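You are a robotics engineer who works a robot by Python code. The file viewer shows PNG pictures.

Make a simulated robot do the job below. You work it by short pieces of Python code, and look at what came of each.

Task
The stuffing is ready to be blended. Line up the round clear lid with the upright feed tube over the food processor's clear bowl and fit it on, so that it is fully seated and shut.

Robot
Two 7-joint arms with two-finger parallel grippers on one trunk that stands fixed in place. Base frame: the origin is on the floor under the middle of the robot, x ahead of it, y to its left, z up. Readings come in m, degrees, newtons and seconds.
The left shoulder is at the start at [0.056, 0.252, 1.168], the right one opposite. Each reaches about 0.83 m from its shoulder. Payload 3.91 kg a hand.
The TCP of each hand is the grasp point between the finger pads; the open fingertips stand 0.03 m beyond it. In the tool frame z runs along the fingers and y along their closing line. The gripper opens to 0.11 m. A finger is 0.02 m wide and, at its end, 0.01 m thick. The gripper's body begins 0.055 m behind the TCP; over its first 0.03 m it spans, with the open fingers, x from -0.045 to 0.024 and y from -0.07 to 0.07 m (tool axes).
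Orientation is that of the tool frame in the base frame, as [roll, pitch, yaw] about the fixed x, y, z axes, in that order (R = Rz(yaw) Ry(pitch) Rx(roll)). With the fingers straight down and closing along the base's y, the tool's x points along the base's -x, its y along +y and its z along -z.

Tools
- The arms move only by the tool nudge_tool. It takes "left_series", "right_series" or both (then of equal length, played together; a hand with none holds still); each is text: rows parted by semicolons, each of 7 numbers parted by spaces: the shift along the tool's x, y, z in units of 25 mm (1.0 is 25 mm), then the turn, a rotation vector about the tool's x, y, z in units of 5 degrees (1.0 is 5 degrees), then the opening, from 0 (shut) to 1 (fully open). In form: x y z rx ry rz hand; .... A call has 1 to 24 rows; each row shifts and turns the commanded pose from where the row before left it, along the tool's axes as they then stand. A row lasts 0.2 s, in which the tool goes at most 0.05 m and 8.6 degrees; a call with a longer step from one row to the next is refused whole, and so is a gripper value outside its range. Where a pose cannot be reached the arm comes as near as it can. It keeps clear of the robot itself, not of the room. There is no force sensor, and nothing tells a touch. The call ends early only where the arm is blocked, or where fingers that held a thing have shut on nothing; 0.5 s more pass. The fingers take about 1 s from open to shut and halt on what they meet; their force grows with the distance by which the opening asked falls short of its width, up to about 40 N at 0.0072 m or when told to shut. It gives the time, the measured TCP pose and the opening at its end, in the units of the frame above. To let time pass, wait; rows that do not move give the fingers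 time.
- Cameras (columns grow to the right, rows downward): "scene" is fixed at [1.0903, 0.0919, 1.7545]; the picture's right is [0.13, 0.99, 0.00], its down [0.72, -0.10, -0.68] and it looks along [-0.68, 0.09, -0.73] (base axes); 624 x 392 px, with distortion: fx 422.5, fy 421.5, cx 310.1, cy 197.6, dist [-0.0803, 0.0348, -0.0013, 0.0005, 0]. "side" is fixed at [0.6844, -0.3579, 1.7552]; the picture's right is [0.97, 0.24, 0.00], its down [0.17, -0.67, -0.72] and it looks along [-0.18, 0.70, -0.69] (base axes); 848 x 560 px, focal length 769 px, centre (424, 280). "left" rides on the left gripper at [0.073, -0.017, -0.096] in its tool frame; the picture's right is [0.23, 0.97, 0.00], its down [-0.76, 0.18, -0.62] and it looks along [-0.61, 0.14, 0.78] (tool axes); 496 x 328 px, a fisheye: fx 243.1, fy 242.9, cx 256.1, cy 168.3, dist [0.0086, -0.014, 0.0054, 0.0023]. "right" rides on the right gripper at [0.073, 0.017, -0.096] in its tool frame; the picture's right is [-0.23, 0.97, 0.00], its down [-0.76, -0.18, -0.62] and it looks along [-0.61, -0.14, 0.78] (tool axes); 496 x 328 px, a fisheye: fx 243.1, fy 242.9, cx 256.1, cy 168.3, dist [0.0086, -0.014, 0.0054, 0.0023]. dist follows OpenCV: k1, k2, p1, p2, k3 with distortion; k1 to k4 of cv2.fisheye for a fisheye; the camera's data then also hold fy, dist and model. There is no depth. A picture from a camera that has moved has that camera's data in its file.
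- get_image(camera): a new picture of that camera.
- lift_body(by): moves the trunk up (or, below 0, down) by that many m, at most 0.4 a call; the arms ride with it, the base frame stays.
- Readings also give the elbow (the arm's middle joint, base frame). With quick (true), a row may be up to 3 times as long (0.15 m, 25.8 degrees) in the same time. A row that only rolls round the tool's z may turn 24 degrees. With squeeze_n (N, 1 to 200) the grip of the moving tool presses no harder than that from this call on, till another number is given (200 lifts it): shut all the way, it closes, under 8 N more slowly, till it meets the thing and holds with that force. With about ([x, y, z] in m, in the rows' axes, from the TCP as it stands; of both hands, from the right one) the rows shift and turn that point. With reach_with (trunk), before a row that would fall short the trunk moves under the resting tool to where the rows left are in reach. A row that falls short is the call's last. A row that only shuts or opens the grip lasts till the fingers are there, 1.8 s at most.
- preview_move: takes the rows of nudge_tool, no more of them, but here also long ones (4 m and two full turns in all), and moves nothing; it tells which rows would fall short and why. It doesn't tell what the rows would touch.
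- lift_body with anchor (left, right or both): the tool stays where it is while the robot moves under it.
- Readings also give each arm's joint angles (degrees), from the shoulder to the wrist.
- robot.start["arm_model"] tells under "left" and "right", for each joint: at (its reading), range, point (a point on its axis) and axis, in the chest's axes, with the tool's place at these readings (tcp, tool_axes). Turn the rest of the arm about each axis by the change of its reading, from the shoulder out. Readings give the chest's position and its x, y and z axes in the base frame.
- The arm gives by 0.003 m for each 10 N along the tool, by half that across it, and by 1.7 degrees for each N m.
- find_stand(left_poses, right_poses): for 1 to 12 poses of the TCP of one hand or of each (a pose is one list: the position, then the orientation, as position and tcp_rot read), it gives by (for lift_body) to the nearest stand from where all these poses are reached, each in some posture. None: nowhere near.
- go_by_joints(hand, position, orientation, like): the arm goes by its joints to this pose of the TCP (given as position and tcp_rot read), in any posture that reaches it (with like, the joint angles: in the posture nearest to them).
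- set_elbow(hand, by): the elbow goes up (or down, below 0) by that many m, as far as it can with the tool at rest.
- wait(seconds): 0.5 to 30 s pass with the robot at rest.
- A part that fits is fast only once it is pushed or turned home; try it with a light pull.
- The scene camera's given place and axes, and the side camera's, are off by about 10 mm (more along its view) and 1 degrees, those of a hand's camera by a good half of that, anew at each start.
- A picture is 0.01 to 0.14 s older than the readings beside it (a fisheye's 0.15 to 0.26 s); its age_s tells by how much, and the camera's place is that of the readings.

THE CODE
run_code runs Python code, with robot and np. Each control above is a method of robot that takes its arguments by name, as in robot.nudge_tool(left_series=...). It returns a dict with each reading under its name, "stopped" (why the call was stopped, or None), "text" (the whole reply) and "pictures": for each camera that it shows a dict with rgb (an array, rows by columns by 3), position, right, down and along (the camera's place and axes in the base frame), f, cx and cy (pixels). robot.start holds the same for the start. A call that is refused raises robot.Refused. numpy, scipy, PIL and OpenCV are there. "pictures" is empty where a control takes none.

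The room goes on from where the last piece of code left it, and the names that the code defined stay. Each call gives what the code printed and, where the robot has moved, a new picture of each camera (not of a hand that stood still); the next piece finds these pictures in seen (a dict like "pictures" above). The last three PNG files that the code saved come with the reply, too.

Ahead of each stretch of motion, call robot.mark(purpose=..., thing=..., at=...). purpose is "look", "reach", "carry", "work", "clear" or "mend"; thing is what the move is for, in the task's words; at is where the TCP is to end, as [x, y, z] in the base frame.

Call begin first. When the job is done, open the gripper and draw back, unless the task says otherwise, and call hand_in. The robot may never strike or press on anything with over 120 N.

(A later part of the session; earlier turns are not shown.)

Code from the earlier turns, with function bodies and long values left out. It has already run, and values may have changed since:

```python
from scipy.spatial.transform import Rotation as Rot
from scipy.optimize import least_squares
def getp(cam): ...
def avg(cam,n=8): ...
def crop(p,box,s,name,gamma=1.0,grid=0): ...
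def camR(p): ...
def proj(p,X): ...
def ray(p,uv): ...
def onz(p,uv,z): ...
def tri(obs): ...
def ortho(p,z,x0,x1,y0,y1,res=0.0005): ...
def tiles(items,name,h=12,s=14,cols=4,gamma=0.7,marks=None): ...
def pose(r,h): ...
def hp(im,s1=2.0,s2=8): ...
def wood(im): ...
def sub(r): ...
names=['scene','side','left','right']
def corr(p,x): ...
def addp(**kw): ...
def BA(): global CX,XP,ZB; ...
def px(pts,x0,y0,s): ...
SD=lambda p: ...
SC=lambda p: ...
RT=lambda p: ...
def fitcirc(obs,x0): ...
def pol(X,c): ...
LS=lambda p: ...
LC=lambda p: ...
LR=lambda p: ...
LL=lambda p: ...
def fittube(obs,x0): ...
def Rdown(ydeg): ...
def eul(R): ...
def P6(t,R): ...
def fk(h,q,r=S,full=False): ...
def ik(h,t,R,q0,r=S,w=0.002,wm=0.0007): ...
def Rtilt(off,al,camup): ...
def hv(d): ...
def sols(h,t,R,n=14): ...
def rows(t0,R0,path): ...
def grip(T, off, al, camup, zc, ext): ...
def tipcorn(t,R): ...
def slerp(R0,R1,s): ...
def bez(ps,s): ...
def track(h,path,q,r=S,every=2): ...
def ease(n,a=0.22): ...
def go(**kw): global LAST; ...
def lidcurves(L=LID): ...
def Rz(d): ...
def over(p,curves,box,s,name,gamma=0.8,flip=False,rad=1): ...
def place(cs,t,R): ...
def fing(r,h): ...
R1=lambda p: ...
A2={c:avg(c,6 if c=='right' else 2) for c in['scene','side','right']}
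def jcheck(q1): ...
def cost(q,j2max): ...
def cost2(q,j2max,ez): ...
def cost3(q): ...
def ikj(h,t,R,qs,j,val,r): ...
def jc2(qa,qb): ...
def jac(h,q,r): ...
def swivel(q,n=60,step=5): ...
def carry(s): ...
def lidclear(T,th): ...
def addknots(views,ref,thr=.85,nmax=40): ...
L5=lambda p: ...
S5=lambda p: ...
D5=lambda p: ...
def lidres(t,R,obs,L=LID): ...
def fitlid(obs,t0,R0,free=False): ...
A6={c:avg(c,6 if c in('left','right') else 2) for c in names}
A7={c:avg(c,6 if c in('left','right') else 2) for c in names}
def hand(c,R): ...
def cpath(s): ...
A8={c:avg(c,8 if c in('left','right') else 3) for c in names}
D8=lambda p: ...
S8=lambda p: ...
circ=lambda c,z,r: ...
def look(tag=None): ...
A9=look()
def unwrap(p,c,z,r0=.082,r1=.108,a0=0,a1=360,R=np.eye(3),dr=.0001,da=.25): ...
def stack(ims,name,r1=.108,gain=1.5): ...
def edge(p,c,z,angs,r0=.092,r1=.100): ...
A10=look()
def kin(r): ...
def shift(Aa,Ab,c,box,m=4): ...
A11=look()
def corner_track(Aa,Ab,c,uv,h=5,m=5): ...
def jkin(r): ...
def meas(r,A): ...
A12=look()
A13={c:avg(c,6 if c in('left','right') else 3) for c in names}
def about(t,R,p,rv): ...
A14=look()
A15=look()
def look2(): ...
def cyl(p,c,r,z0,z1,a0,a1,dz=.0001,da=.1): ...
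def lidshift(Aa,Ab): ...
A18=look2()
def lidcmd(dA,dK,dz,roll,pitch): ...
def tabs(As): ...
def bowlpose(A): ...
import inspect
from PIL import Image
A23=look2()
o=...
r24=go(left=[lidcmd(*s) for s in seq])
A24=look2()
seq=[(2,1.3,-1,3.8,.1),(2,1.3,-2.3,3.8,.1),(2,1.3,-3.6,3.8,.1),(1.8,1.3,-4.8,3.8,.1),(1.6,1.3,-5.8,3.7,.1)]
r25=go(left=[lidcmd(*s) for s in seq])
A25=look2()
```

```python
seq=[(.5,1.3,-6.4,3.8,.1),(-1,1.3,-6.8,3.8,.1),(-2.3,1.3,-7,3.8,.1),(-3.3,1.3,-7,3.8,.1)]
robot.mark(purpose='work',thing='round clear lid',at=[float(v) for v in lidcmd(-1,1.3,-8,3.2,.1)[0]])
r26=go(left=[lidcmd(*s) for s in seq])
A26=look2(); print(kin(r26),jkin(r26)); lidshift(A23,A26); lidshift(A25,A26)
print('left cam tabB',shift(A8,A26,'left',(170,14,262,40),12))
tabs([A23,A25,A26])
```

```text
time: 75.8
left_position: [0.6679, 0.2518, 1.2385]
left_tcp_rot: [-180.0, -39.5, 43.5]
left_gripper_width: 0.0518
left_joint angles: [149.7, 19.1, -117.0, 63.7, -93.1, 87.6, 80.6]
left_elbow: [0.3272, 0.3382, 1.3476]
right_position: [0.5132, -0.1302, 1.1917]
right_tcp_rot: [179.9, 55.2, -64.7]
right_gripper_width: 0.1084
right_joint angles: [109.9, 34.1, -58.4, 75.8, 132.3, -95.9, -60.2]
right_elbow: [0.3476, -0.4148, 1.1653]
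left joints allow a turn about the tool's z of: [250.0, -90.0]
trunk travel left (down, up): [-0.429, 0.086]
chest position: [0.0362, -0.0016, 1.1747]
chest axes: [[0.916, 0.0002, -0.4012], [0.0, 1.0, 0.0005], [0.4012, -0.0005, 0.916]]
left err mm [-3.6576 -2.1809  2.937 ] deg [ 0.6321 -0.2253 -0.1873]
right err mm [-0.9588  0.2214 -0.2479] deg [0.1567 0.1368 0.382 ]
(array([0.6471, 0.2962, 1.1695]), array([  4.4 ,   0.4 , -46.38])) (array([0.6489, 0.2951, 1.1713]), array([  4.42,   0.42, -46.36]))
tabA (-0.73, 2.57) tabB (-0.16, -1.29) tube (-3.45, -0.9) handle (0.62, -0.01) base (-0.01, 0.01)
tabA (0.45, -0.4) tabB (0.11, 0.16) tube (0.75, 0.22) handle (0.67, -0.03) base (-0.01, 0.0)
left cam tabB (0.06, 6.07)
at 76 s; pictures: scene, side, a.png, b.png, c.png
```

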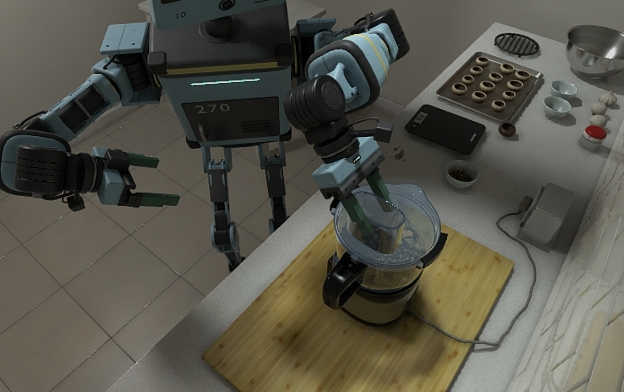

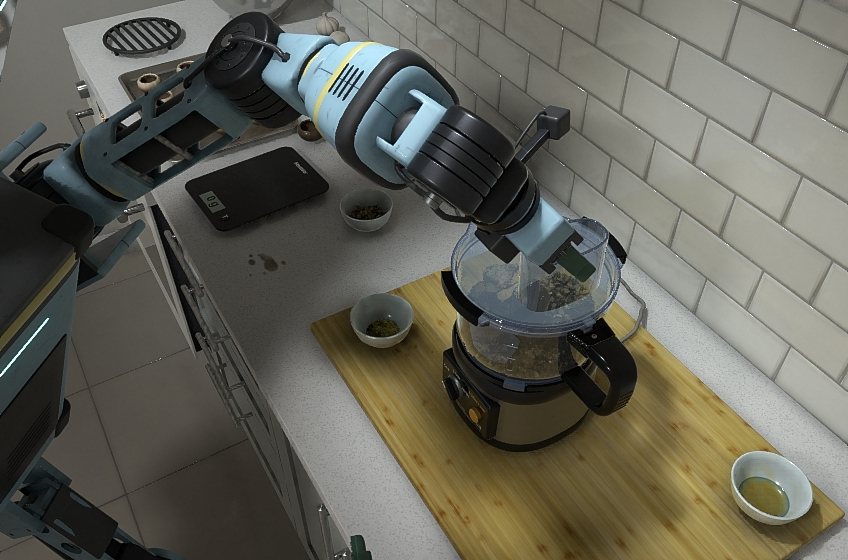

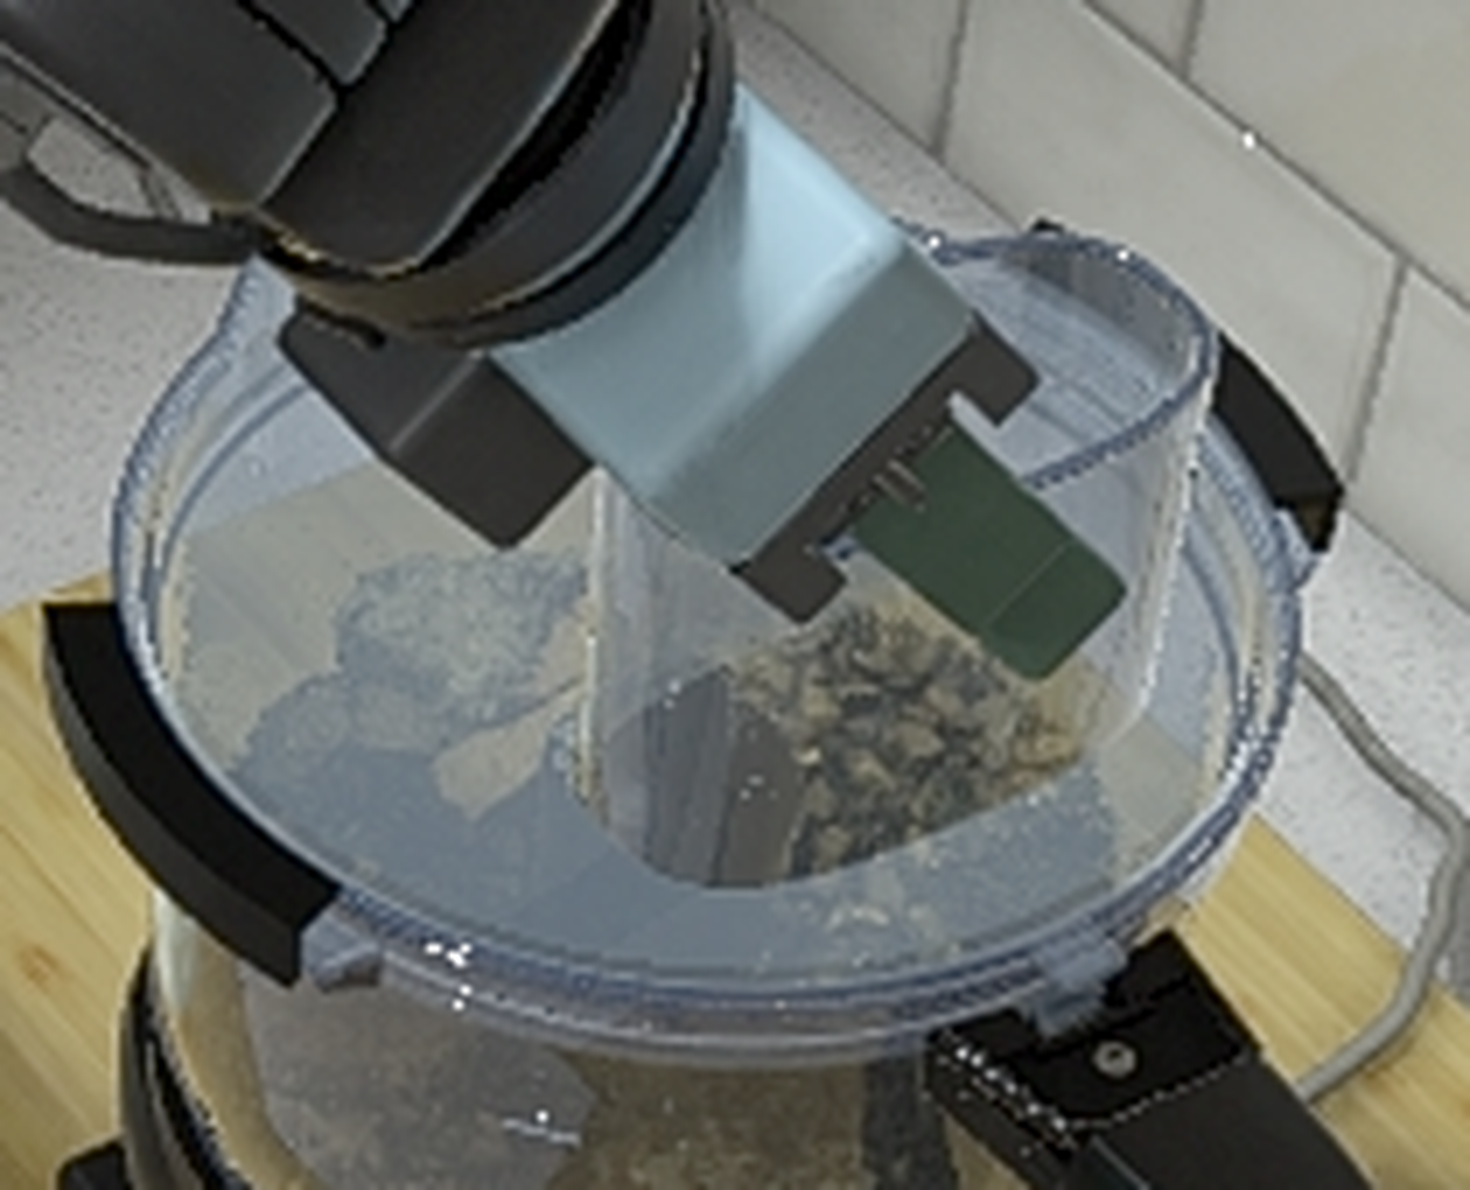

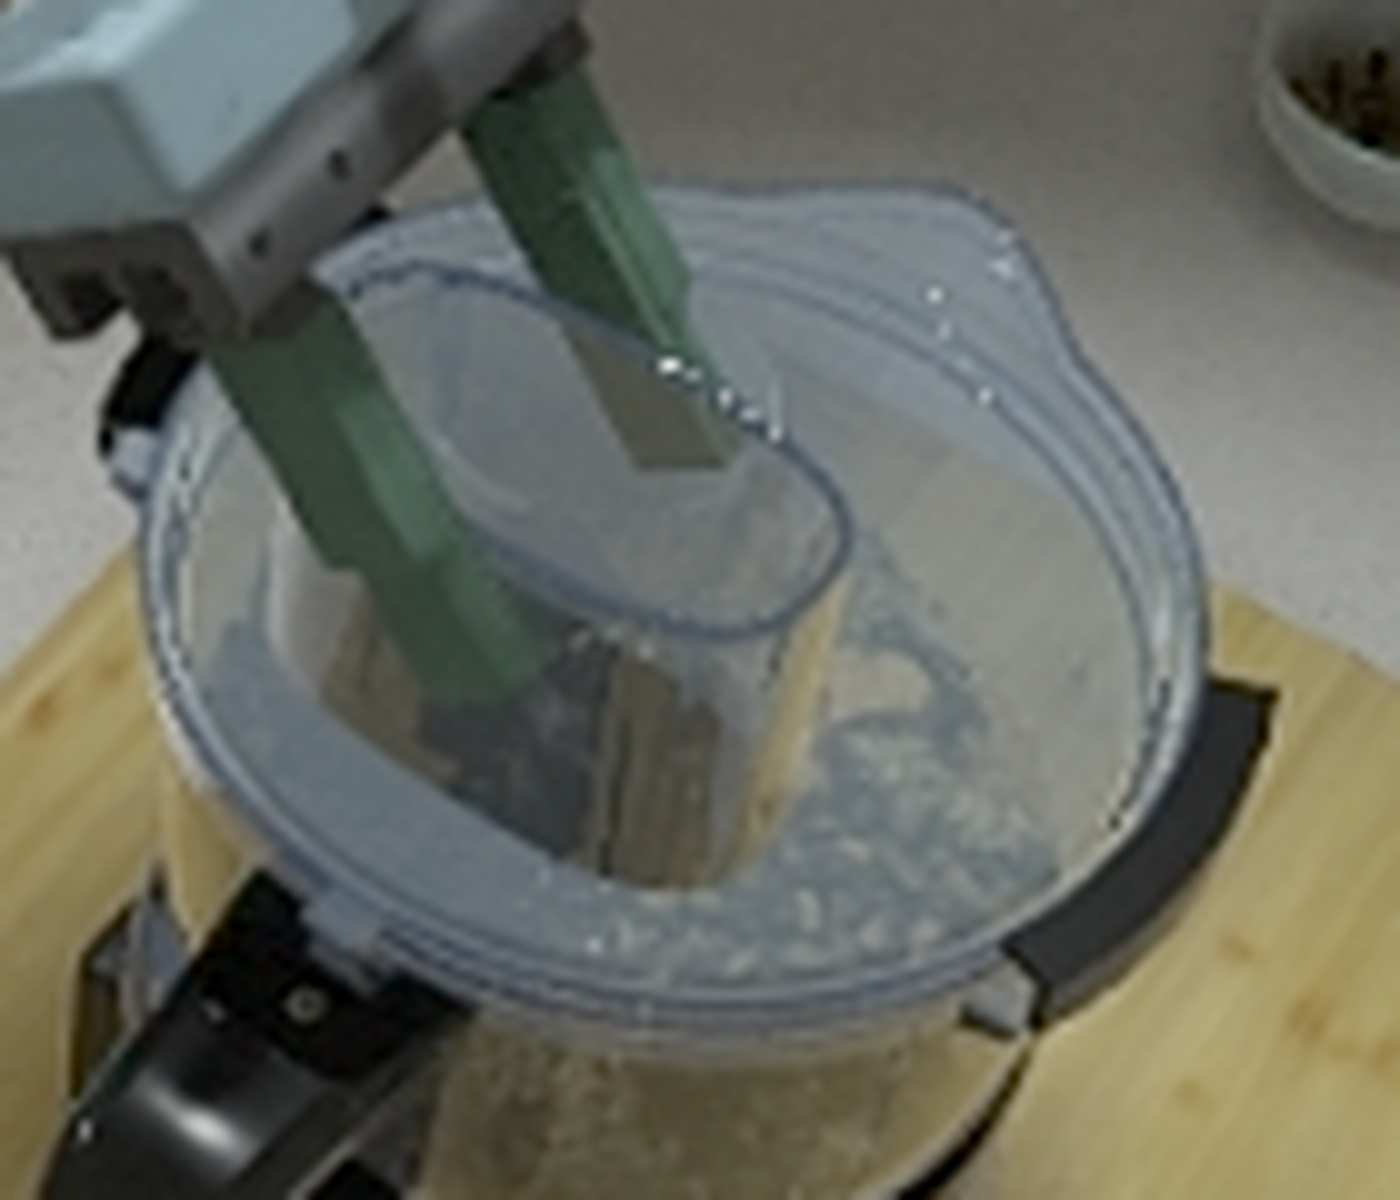

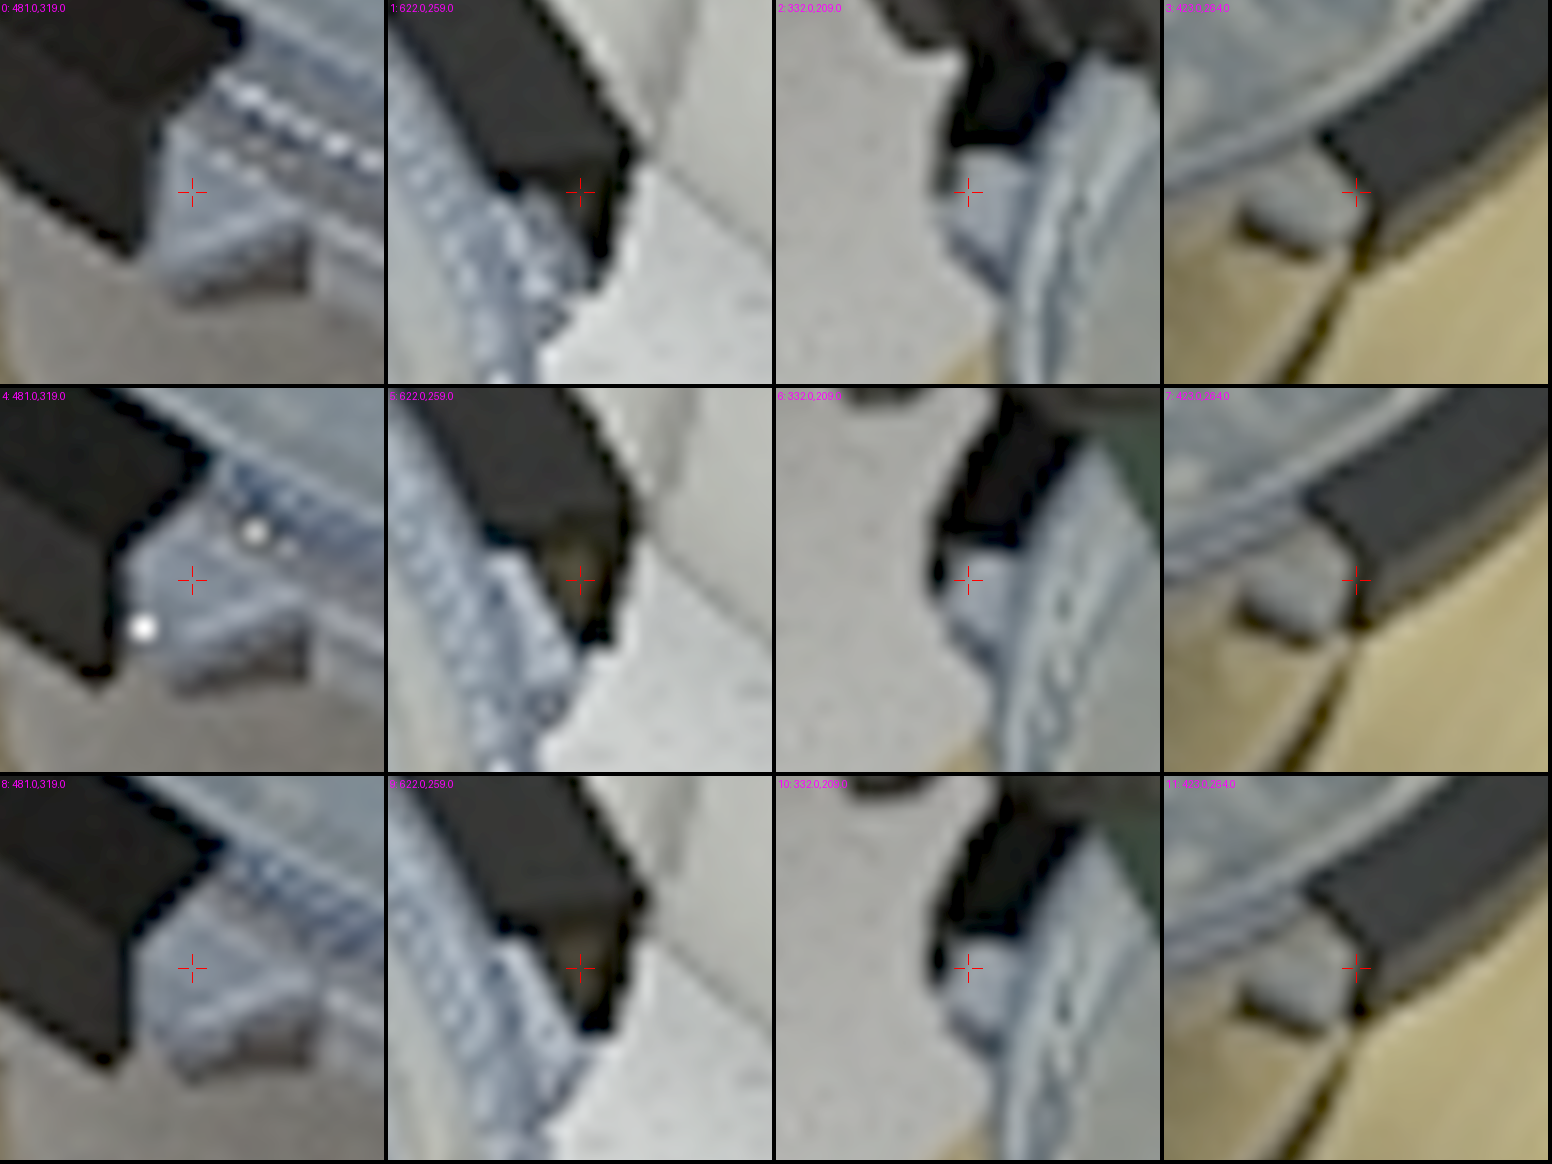

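```python
seq=[(-3.2,1.3,-5.6,4.2,.15),(-3.2,1.3,-4.3,4.6,.2),(-3.3,1.3,-3.4,4.9,.2)]
r27=go(left=[lidcmd(*s) for s in seq])
A27=look2(); print(kin(r27),jkin(r27)); lidshift(A23,A27); lidshift(A26,A27)
print('left cam tabB',shift(A8,A27,'left',(170,14,262,40),12))
tabs([A23,A26,A27])
```

```text
time: 76.6
left_position: [0.6676, 0.2517, 1.2384]
left_tcp_rot: [179.9, -39.7, 43.7]
left_gripper_width: 0.0518
left_joint angles: [149.9, 19.2, -117.1, 64.1, -93.2, 87.6, 81.0]
left_elbow: [0.3239, 0.3363, 1.3466]
right_position: [0.5137, -0.1291, 1.1927]
right_tcp_rot: [179.9, 55.2, -64.9]
right_gripper_width: 0.1084
right_joint angles: [109.9, 34.1, -58.4, 75.8, 132.3, -95.9, -60.2]
right_elbow: [0.3476, -0.4148, 1.1653]
left joints allow a turn about the tool's z of: [250.0, -90.0]
trunk travel left (down, up): [-0.429, 0.086]
chest position: [0.0373, 0.0001, 1.175]
chest axes: [[0.9156, 0.0001, -0.402], [0.0, 1.0, 0.0001], [0.402, -0.0001, 0.9156]]
left err mm [-2.9173 -1.0834 -0.3968] deg [-0.1183  0.3027 -0.051 ]
right err mm [-0.4588  1.3214  0.7521] deg [0.157  0.1365 0.182 ]
(array([0.6469, 0.2961, 1.1694]), array([  4.6 ,   0.32, -46.24])) (array([0.6482, 0.2952, 1.172 ]), array([  4.64,   0.32, -46.23]))
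tabA (-1.15, 3.31) tabB (-0.21, -1.69) tube (-3.93, -1.18) handle (0.37, -0.15) base (-0.01, 0.01)
tabA (-0.17, 0.79) tabB (-0.16, -0.33) tube (-0.23, 0.14) handle (-0.03, 0.13) base (-0.01, 0.01)
left cam tabB (0.09, 6.06)
at 77 s; pictures: scene, side, a.png, b.png, c.png
```

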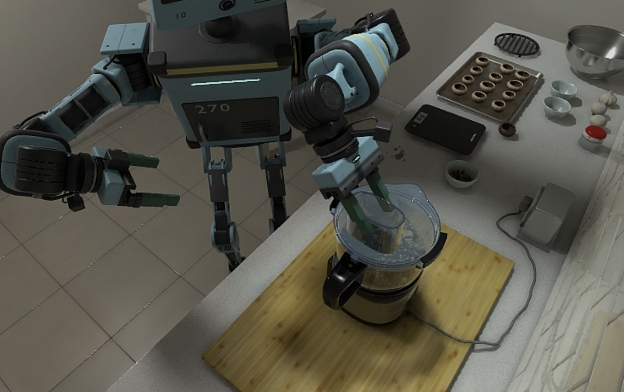

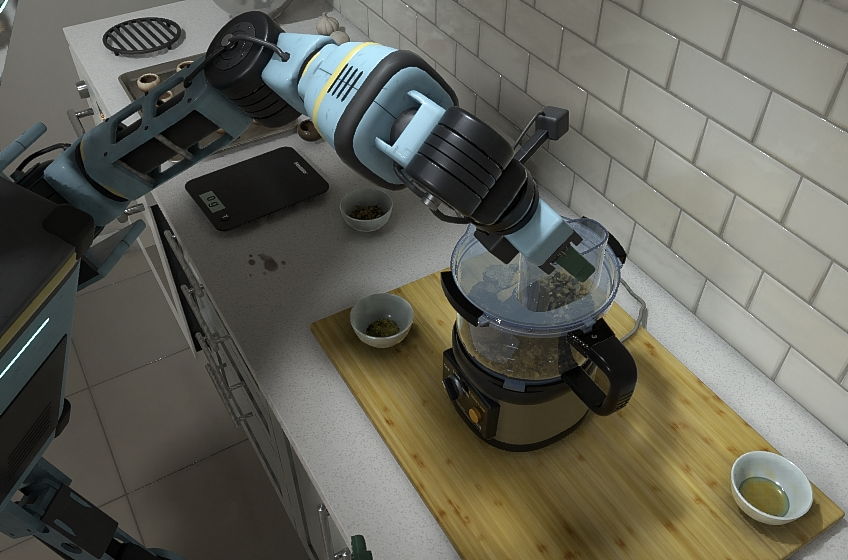

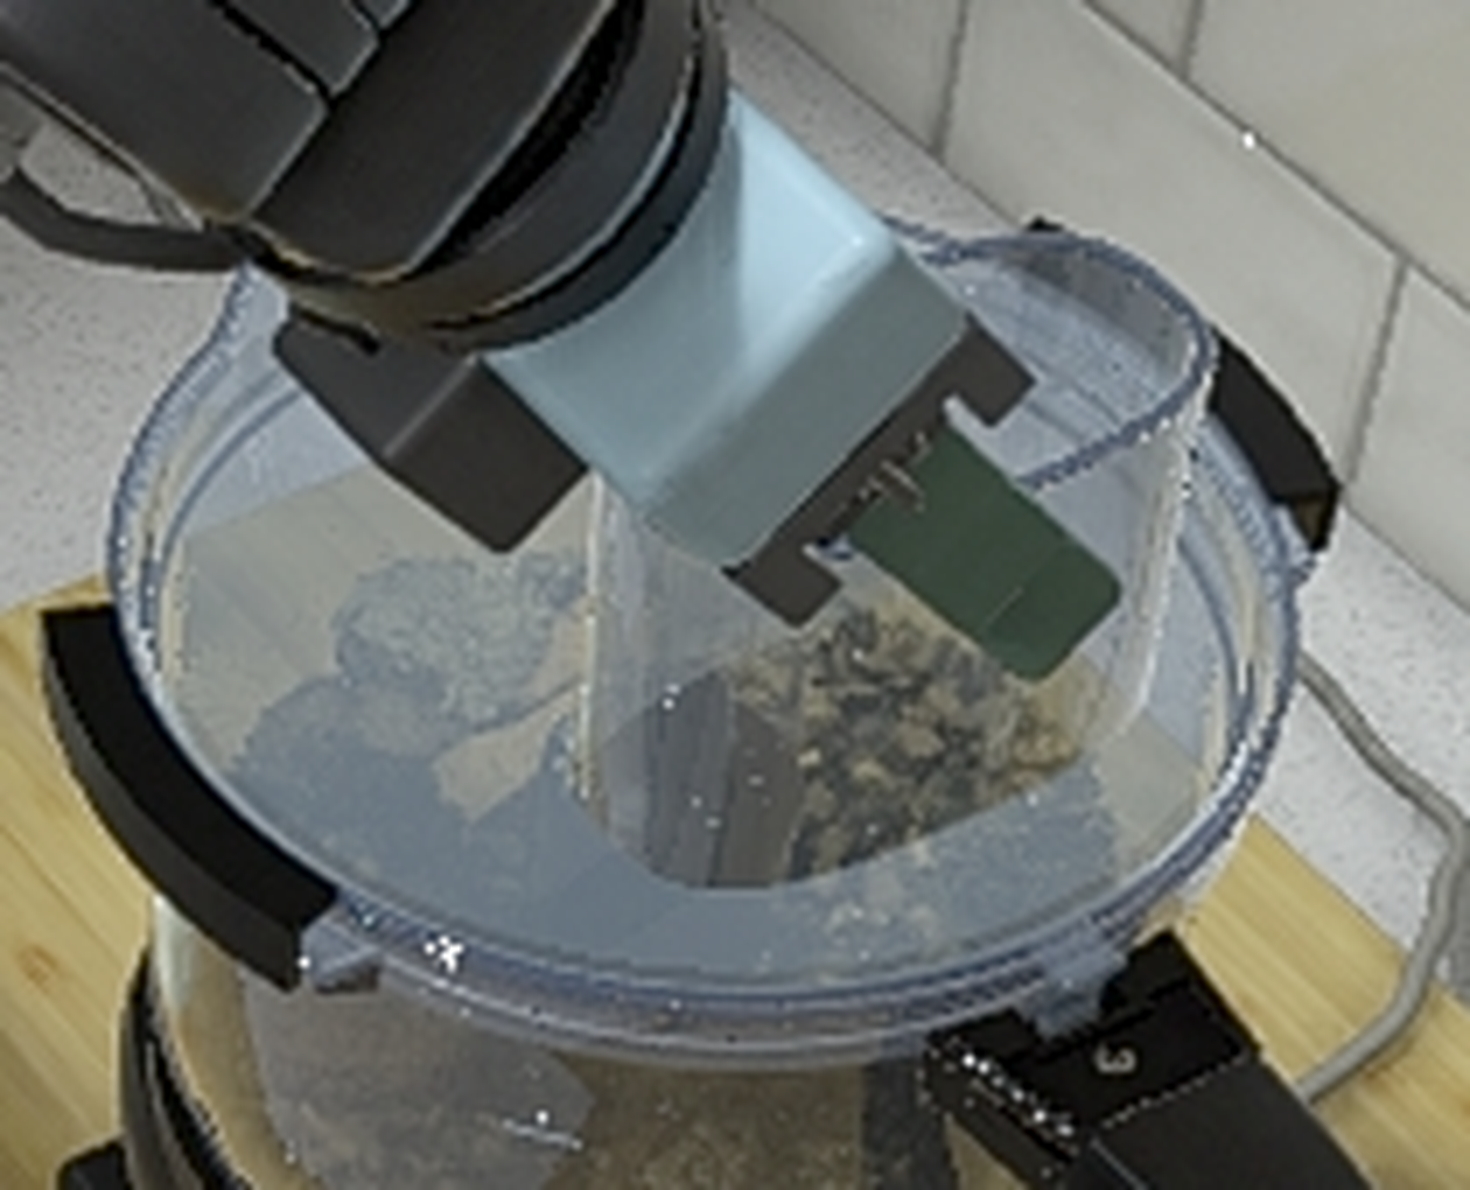

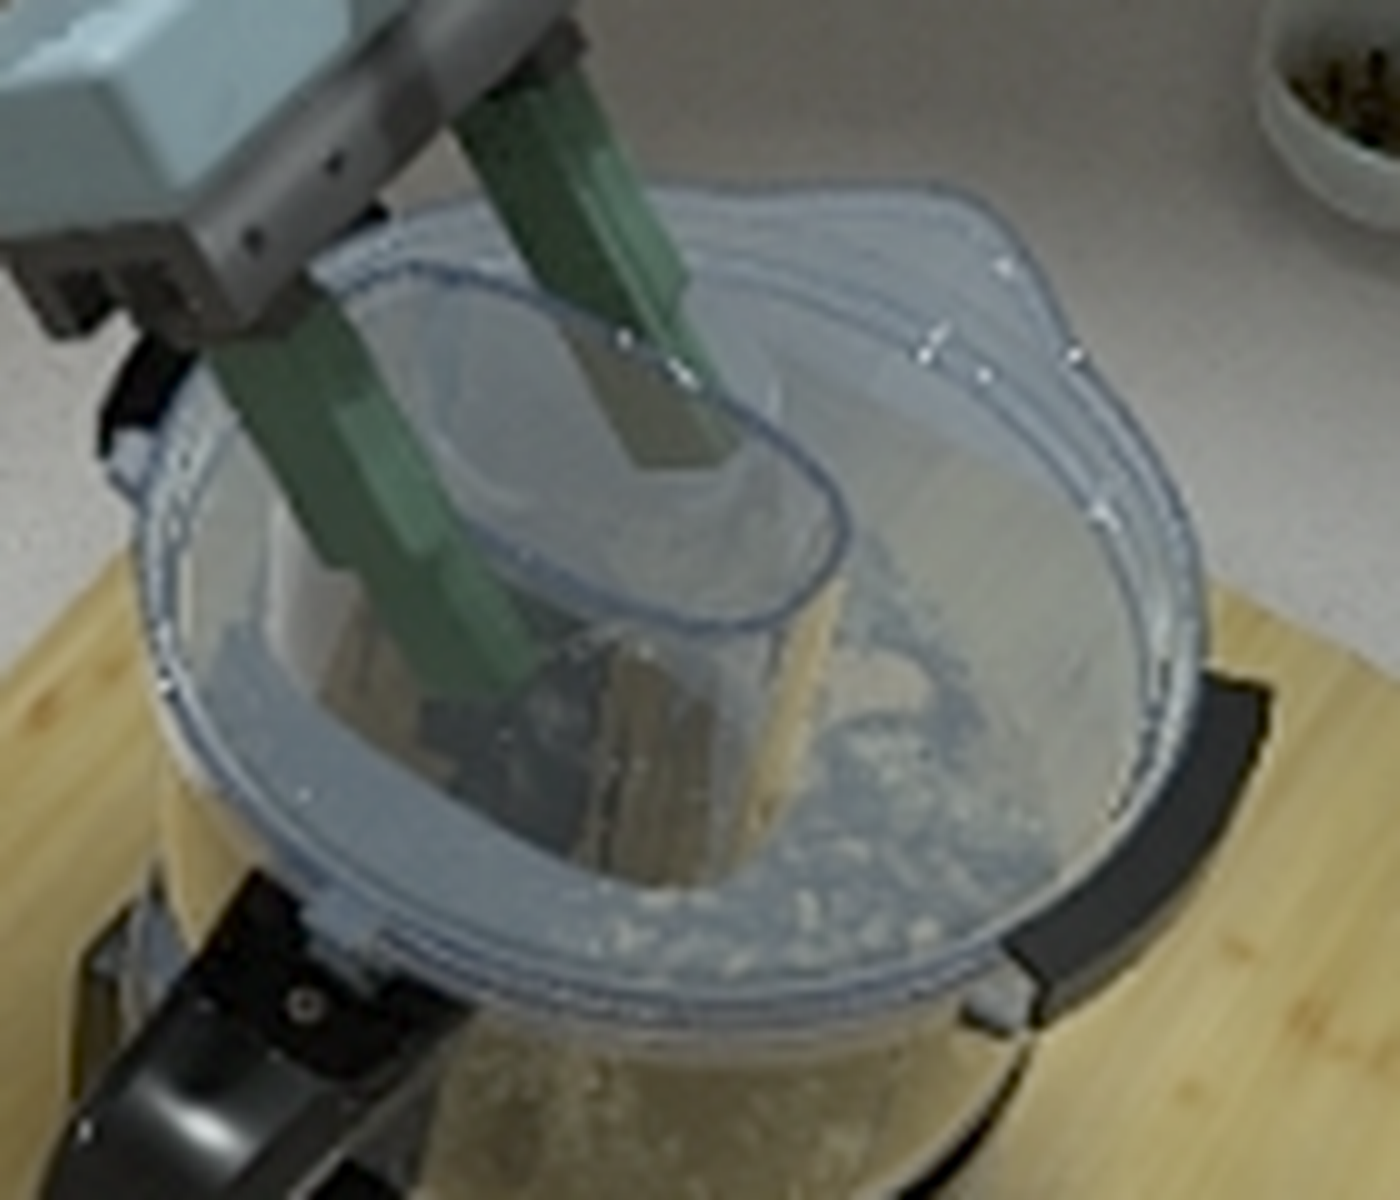

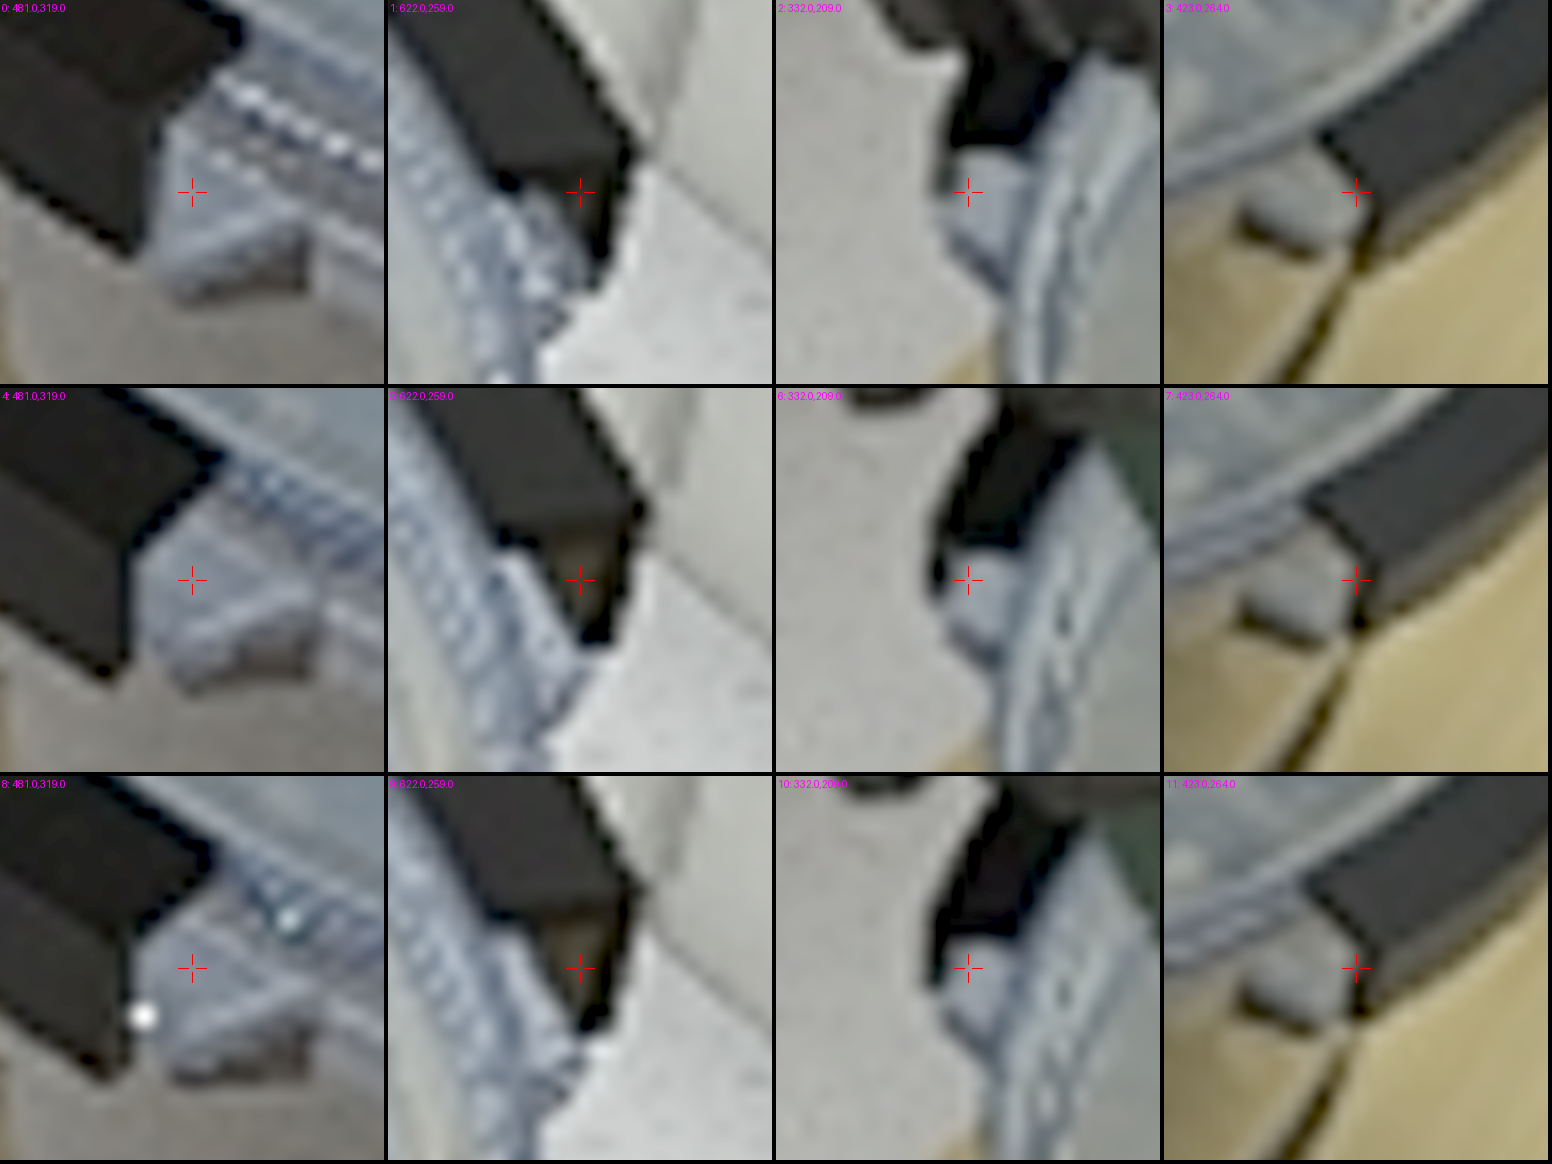

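```python
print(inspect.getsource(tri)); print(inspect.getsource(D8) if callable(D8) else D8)
sd_=lambda x,y:(435+x/7-.5,185+y/7-.5); sc_=lambda x,y:(320+x/10-.5,165+y/10-.5)
AA=A27
its=[('side',sd_(45,612)),('side',sd_(115,606)),('side',sd_(335,895)),('side',sd_(290,990)),
     ('side',sd_(1040,218)),('side',sd_(1338,492)),('side',sd_(1270,505)),('side',sd_(1090,965)),
     ('scene',sc_(380,207)),('scene',sc_(110,410)),('scene',sc_(1272,688)),('scene',sc_(1203,672)),
     ('scene',sc_(1002,945)),('scene',sc_(975,197)),('scene',sc_(335,925)),('side',sd_(250,265))]
tiles([(AA[n],uv) for n,uv in its],'a.png',h=10,s=18,gamma=.6)
```

```text
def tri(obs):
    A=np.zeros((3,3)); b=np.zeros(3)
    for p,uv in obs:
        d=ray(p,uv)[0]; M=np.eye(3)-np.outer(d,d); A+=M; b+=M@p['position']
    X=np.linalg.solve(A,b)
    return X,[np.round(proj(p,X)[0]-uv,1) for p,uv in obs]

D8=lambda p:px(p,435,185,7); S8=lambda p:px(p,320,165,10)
at 77 s; pictures: a.png
```

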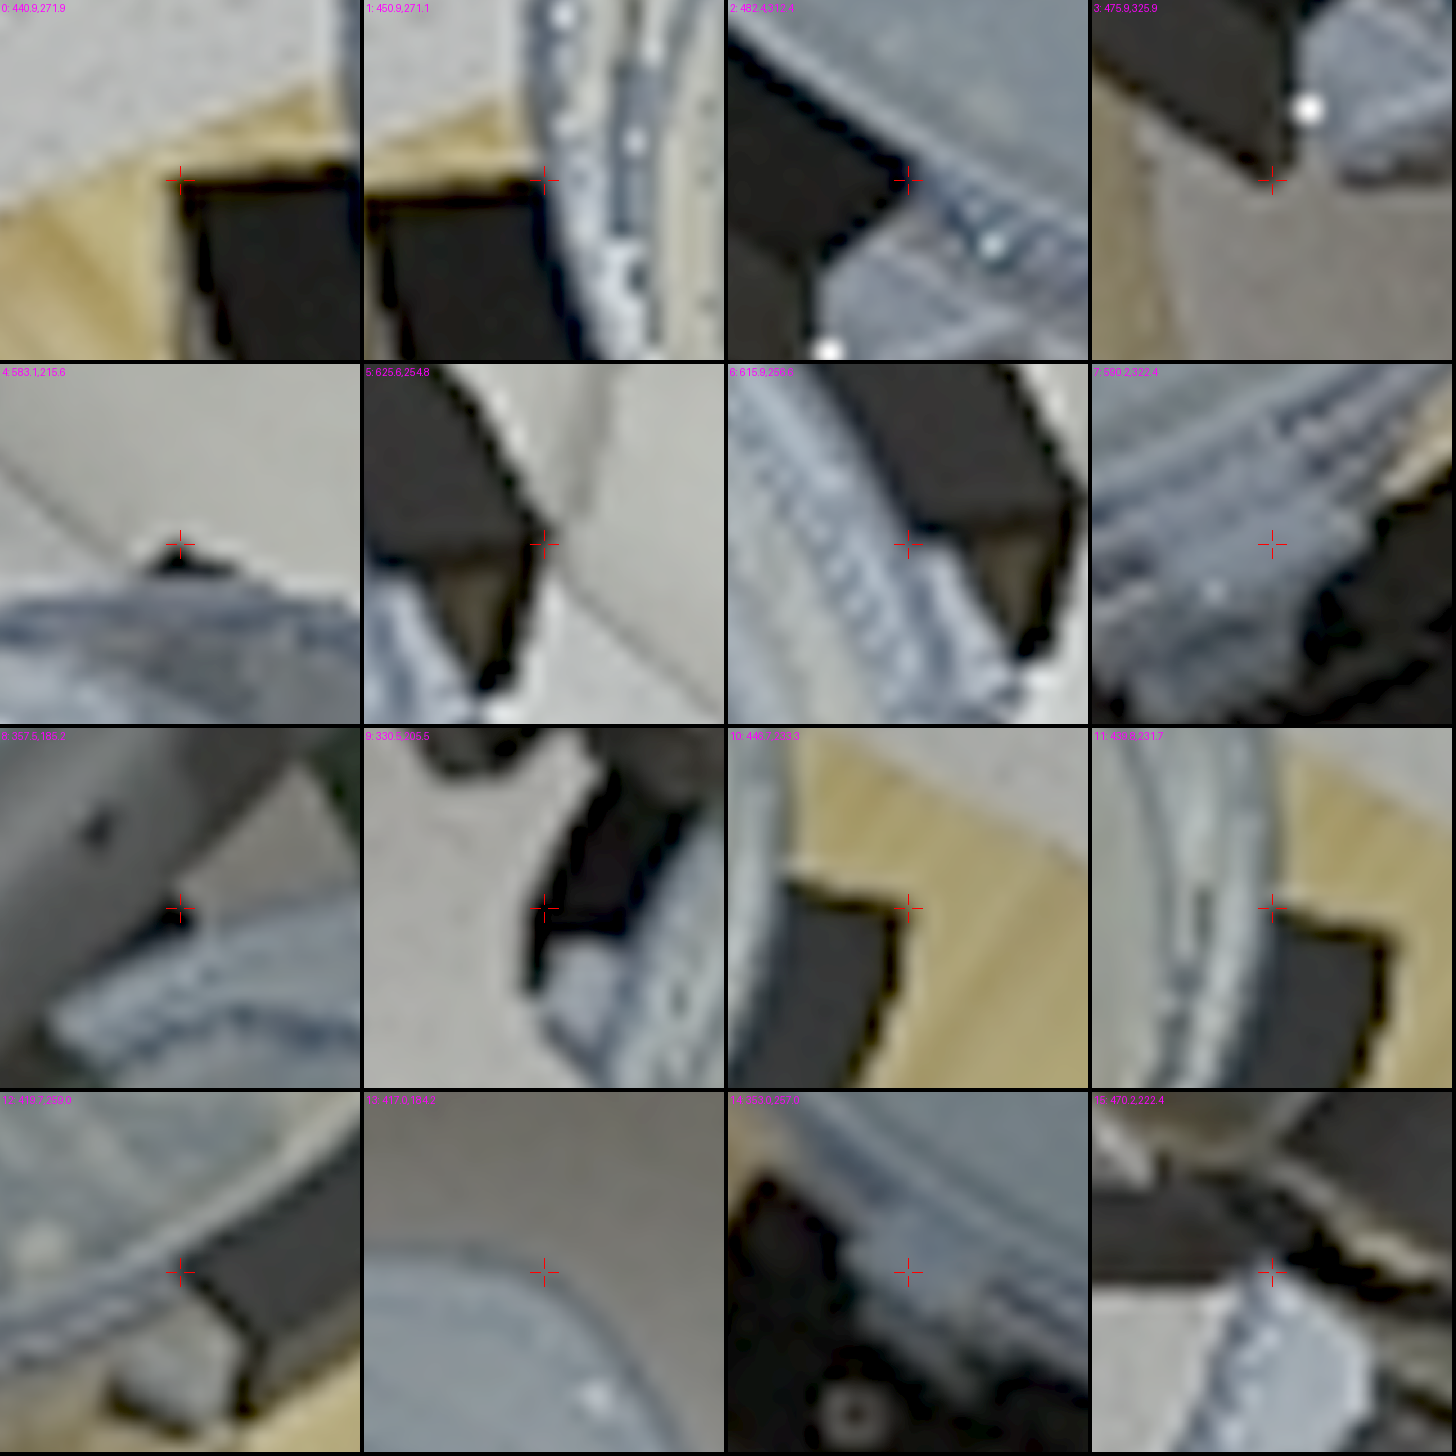

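```python
C={n:corr(A27[n],CX[n]) for n in names}
# (camera, uv, side(+1=B), end(+1=key), outer?, bottom?)
ob=[('side',(440.7,271.9),-1,-1,1,0),('side',(451.0,271.0),-1,-1,0,0),('side',(483.0,312.0),-1,1,0,0),('side',(475.7,326.7),-1,1,1,1),
    ('side',(582.9,215.6),1,-1,1,0),('side',(625.9,253.6),1,1,1,0),('side',(615.5,254.9),1,1,0,0),('side',(623.7,263.0),1,1,1,1),
    ('scene',(446.8,233.2),1,-1,1,0),('scene',(439.8,231.7),1,-1,0,0),('scene',(419.6,259.2),1,1,0,0),('scene',(423.7,263.3),1,1,1,0),('scene',(329.3,204.6),-1,1,1,0),('scene',(329.6,210.6),-1,1,1,1)]
def ff(x):
    R=Rot.from_euler('xyz',x[3:6],degrees=True).as_matrix(); o=[]
    for n,uv,s,e_,ou,bo in ob:
        r=x[6] if ou else x[7]; a=np.radians(x[8])
        o+=list(proj(C[n],x[:3]/1000+R@np.array([e_*r*np.sin(a),s*r*np.cos(a),-x[9]*bo])/1000)[0]-uv)
    return np.array(o)
s=least_squares(ff,[646,295,1170,1,0,-46,107,95.5,22,14.3]); print(s.x,np.round(s.fun,1)); print(np.sqrt(np.diag(np.linalg.inv(s.jac.T@s.jac)))*.3)
tF=s.x[:3]/1000; RF=Rot.from_euler('xyz',s.x[3:6],degrees=True).as_matrix()
cs=[c@RF.T+tF for c in lidcurves()]
over(C['side'],cs,(435,185,645,355),7,'a.png'); over(C['scene'],cs,(320,165,460,285),10,'b.png')
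aa=np.radians(np.arange(0,360,4)); cc=lambda r,z:np.stack([.6465+r*np.cos(aa),.2948+r*np.sin(aa),z+0*aa],1)
over(C['right'],[cs[0],cc(.094,1.151)],(85,145,170,195),18,'c.png',flip=True,rad=2)
```

```text
[ 645.2715  294.5358 1171.1067    1.3563    0.8972  -47.0847  107.4272   95.8899   21.5405   14.1845] [-0.4  0.3 -0.6  0.2  0.2 -0.6  0.5 -0.3  1.  -0.  -0.3  0.8  0.3  0.5 -0.2  0.3  0.2 -0.1  0.6 -0.1  0.1 -1.5  0.4 -0.6 -0.1  0.9 -0.4 -0.1]
[0.1502 0.3067 0.3425 0.1745 0.3858 0.1495 0.1658 0.2009 0.1281 0.3906]
at 77 s; pictures: a.png, b.png, c.png
```

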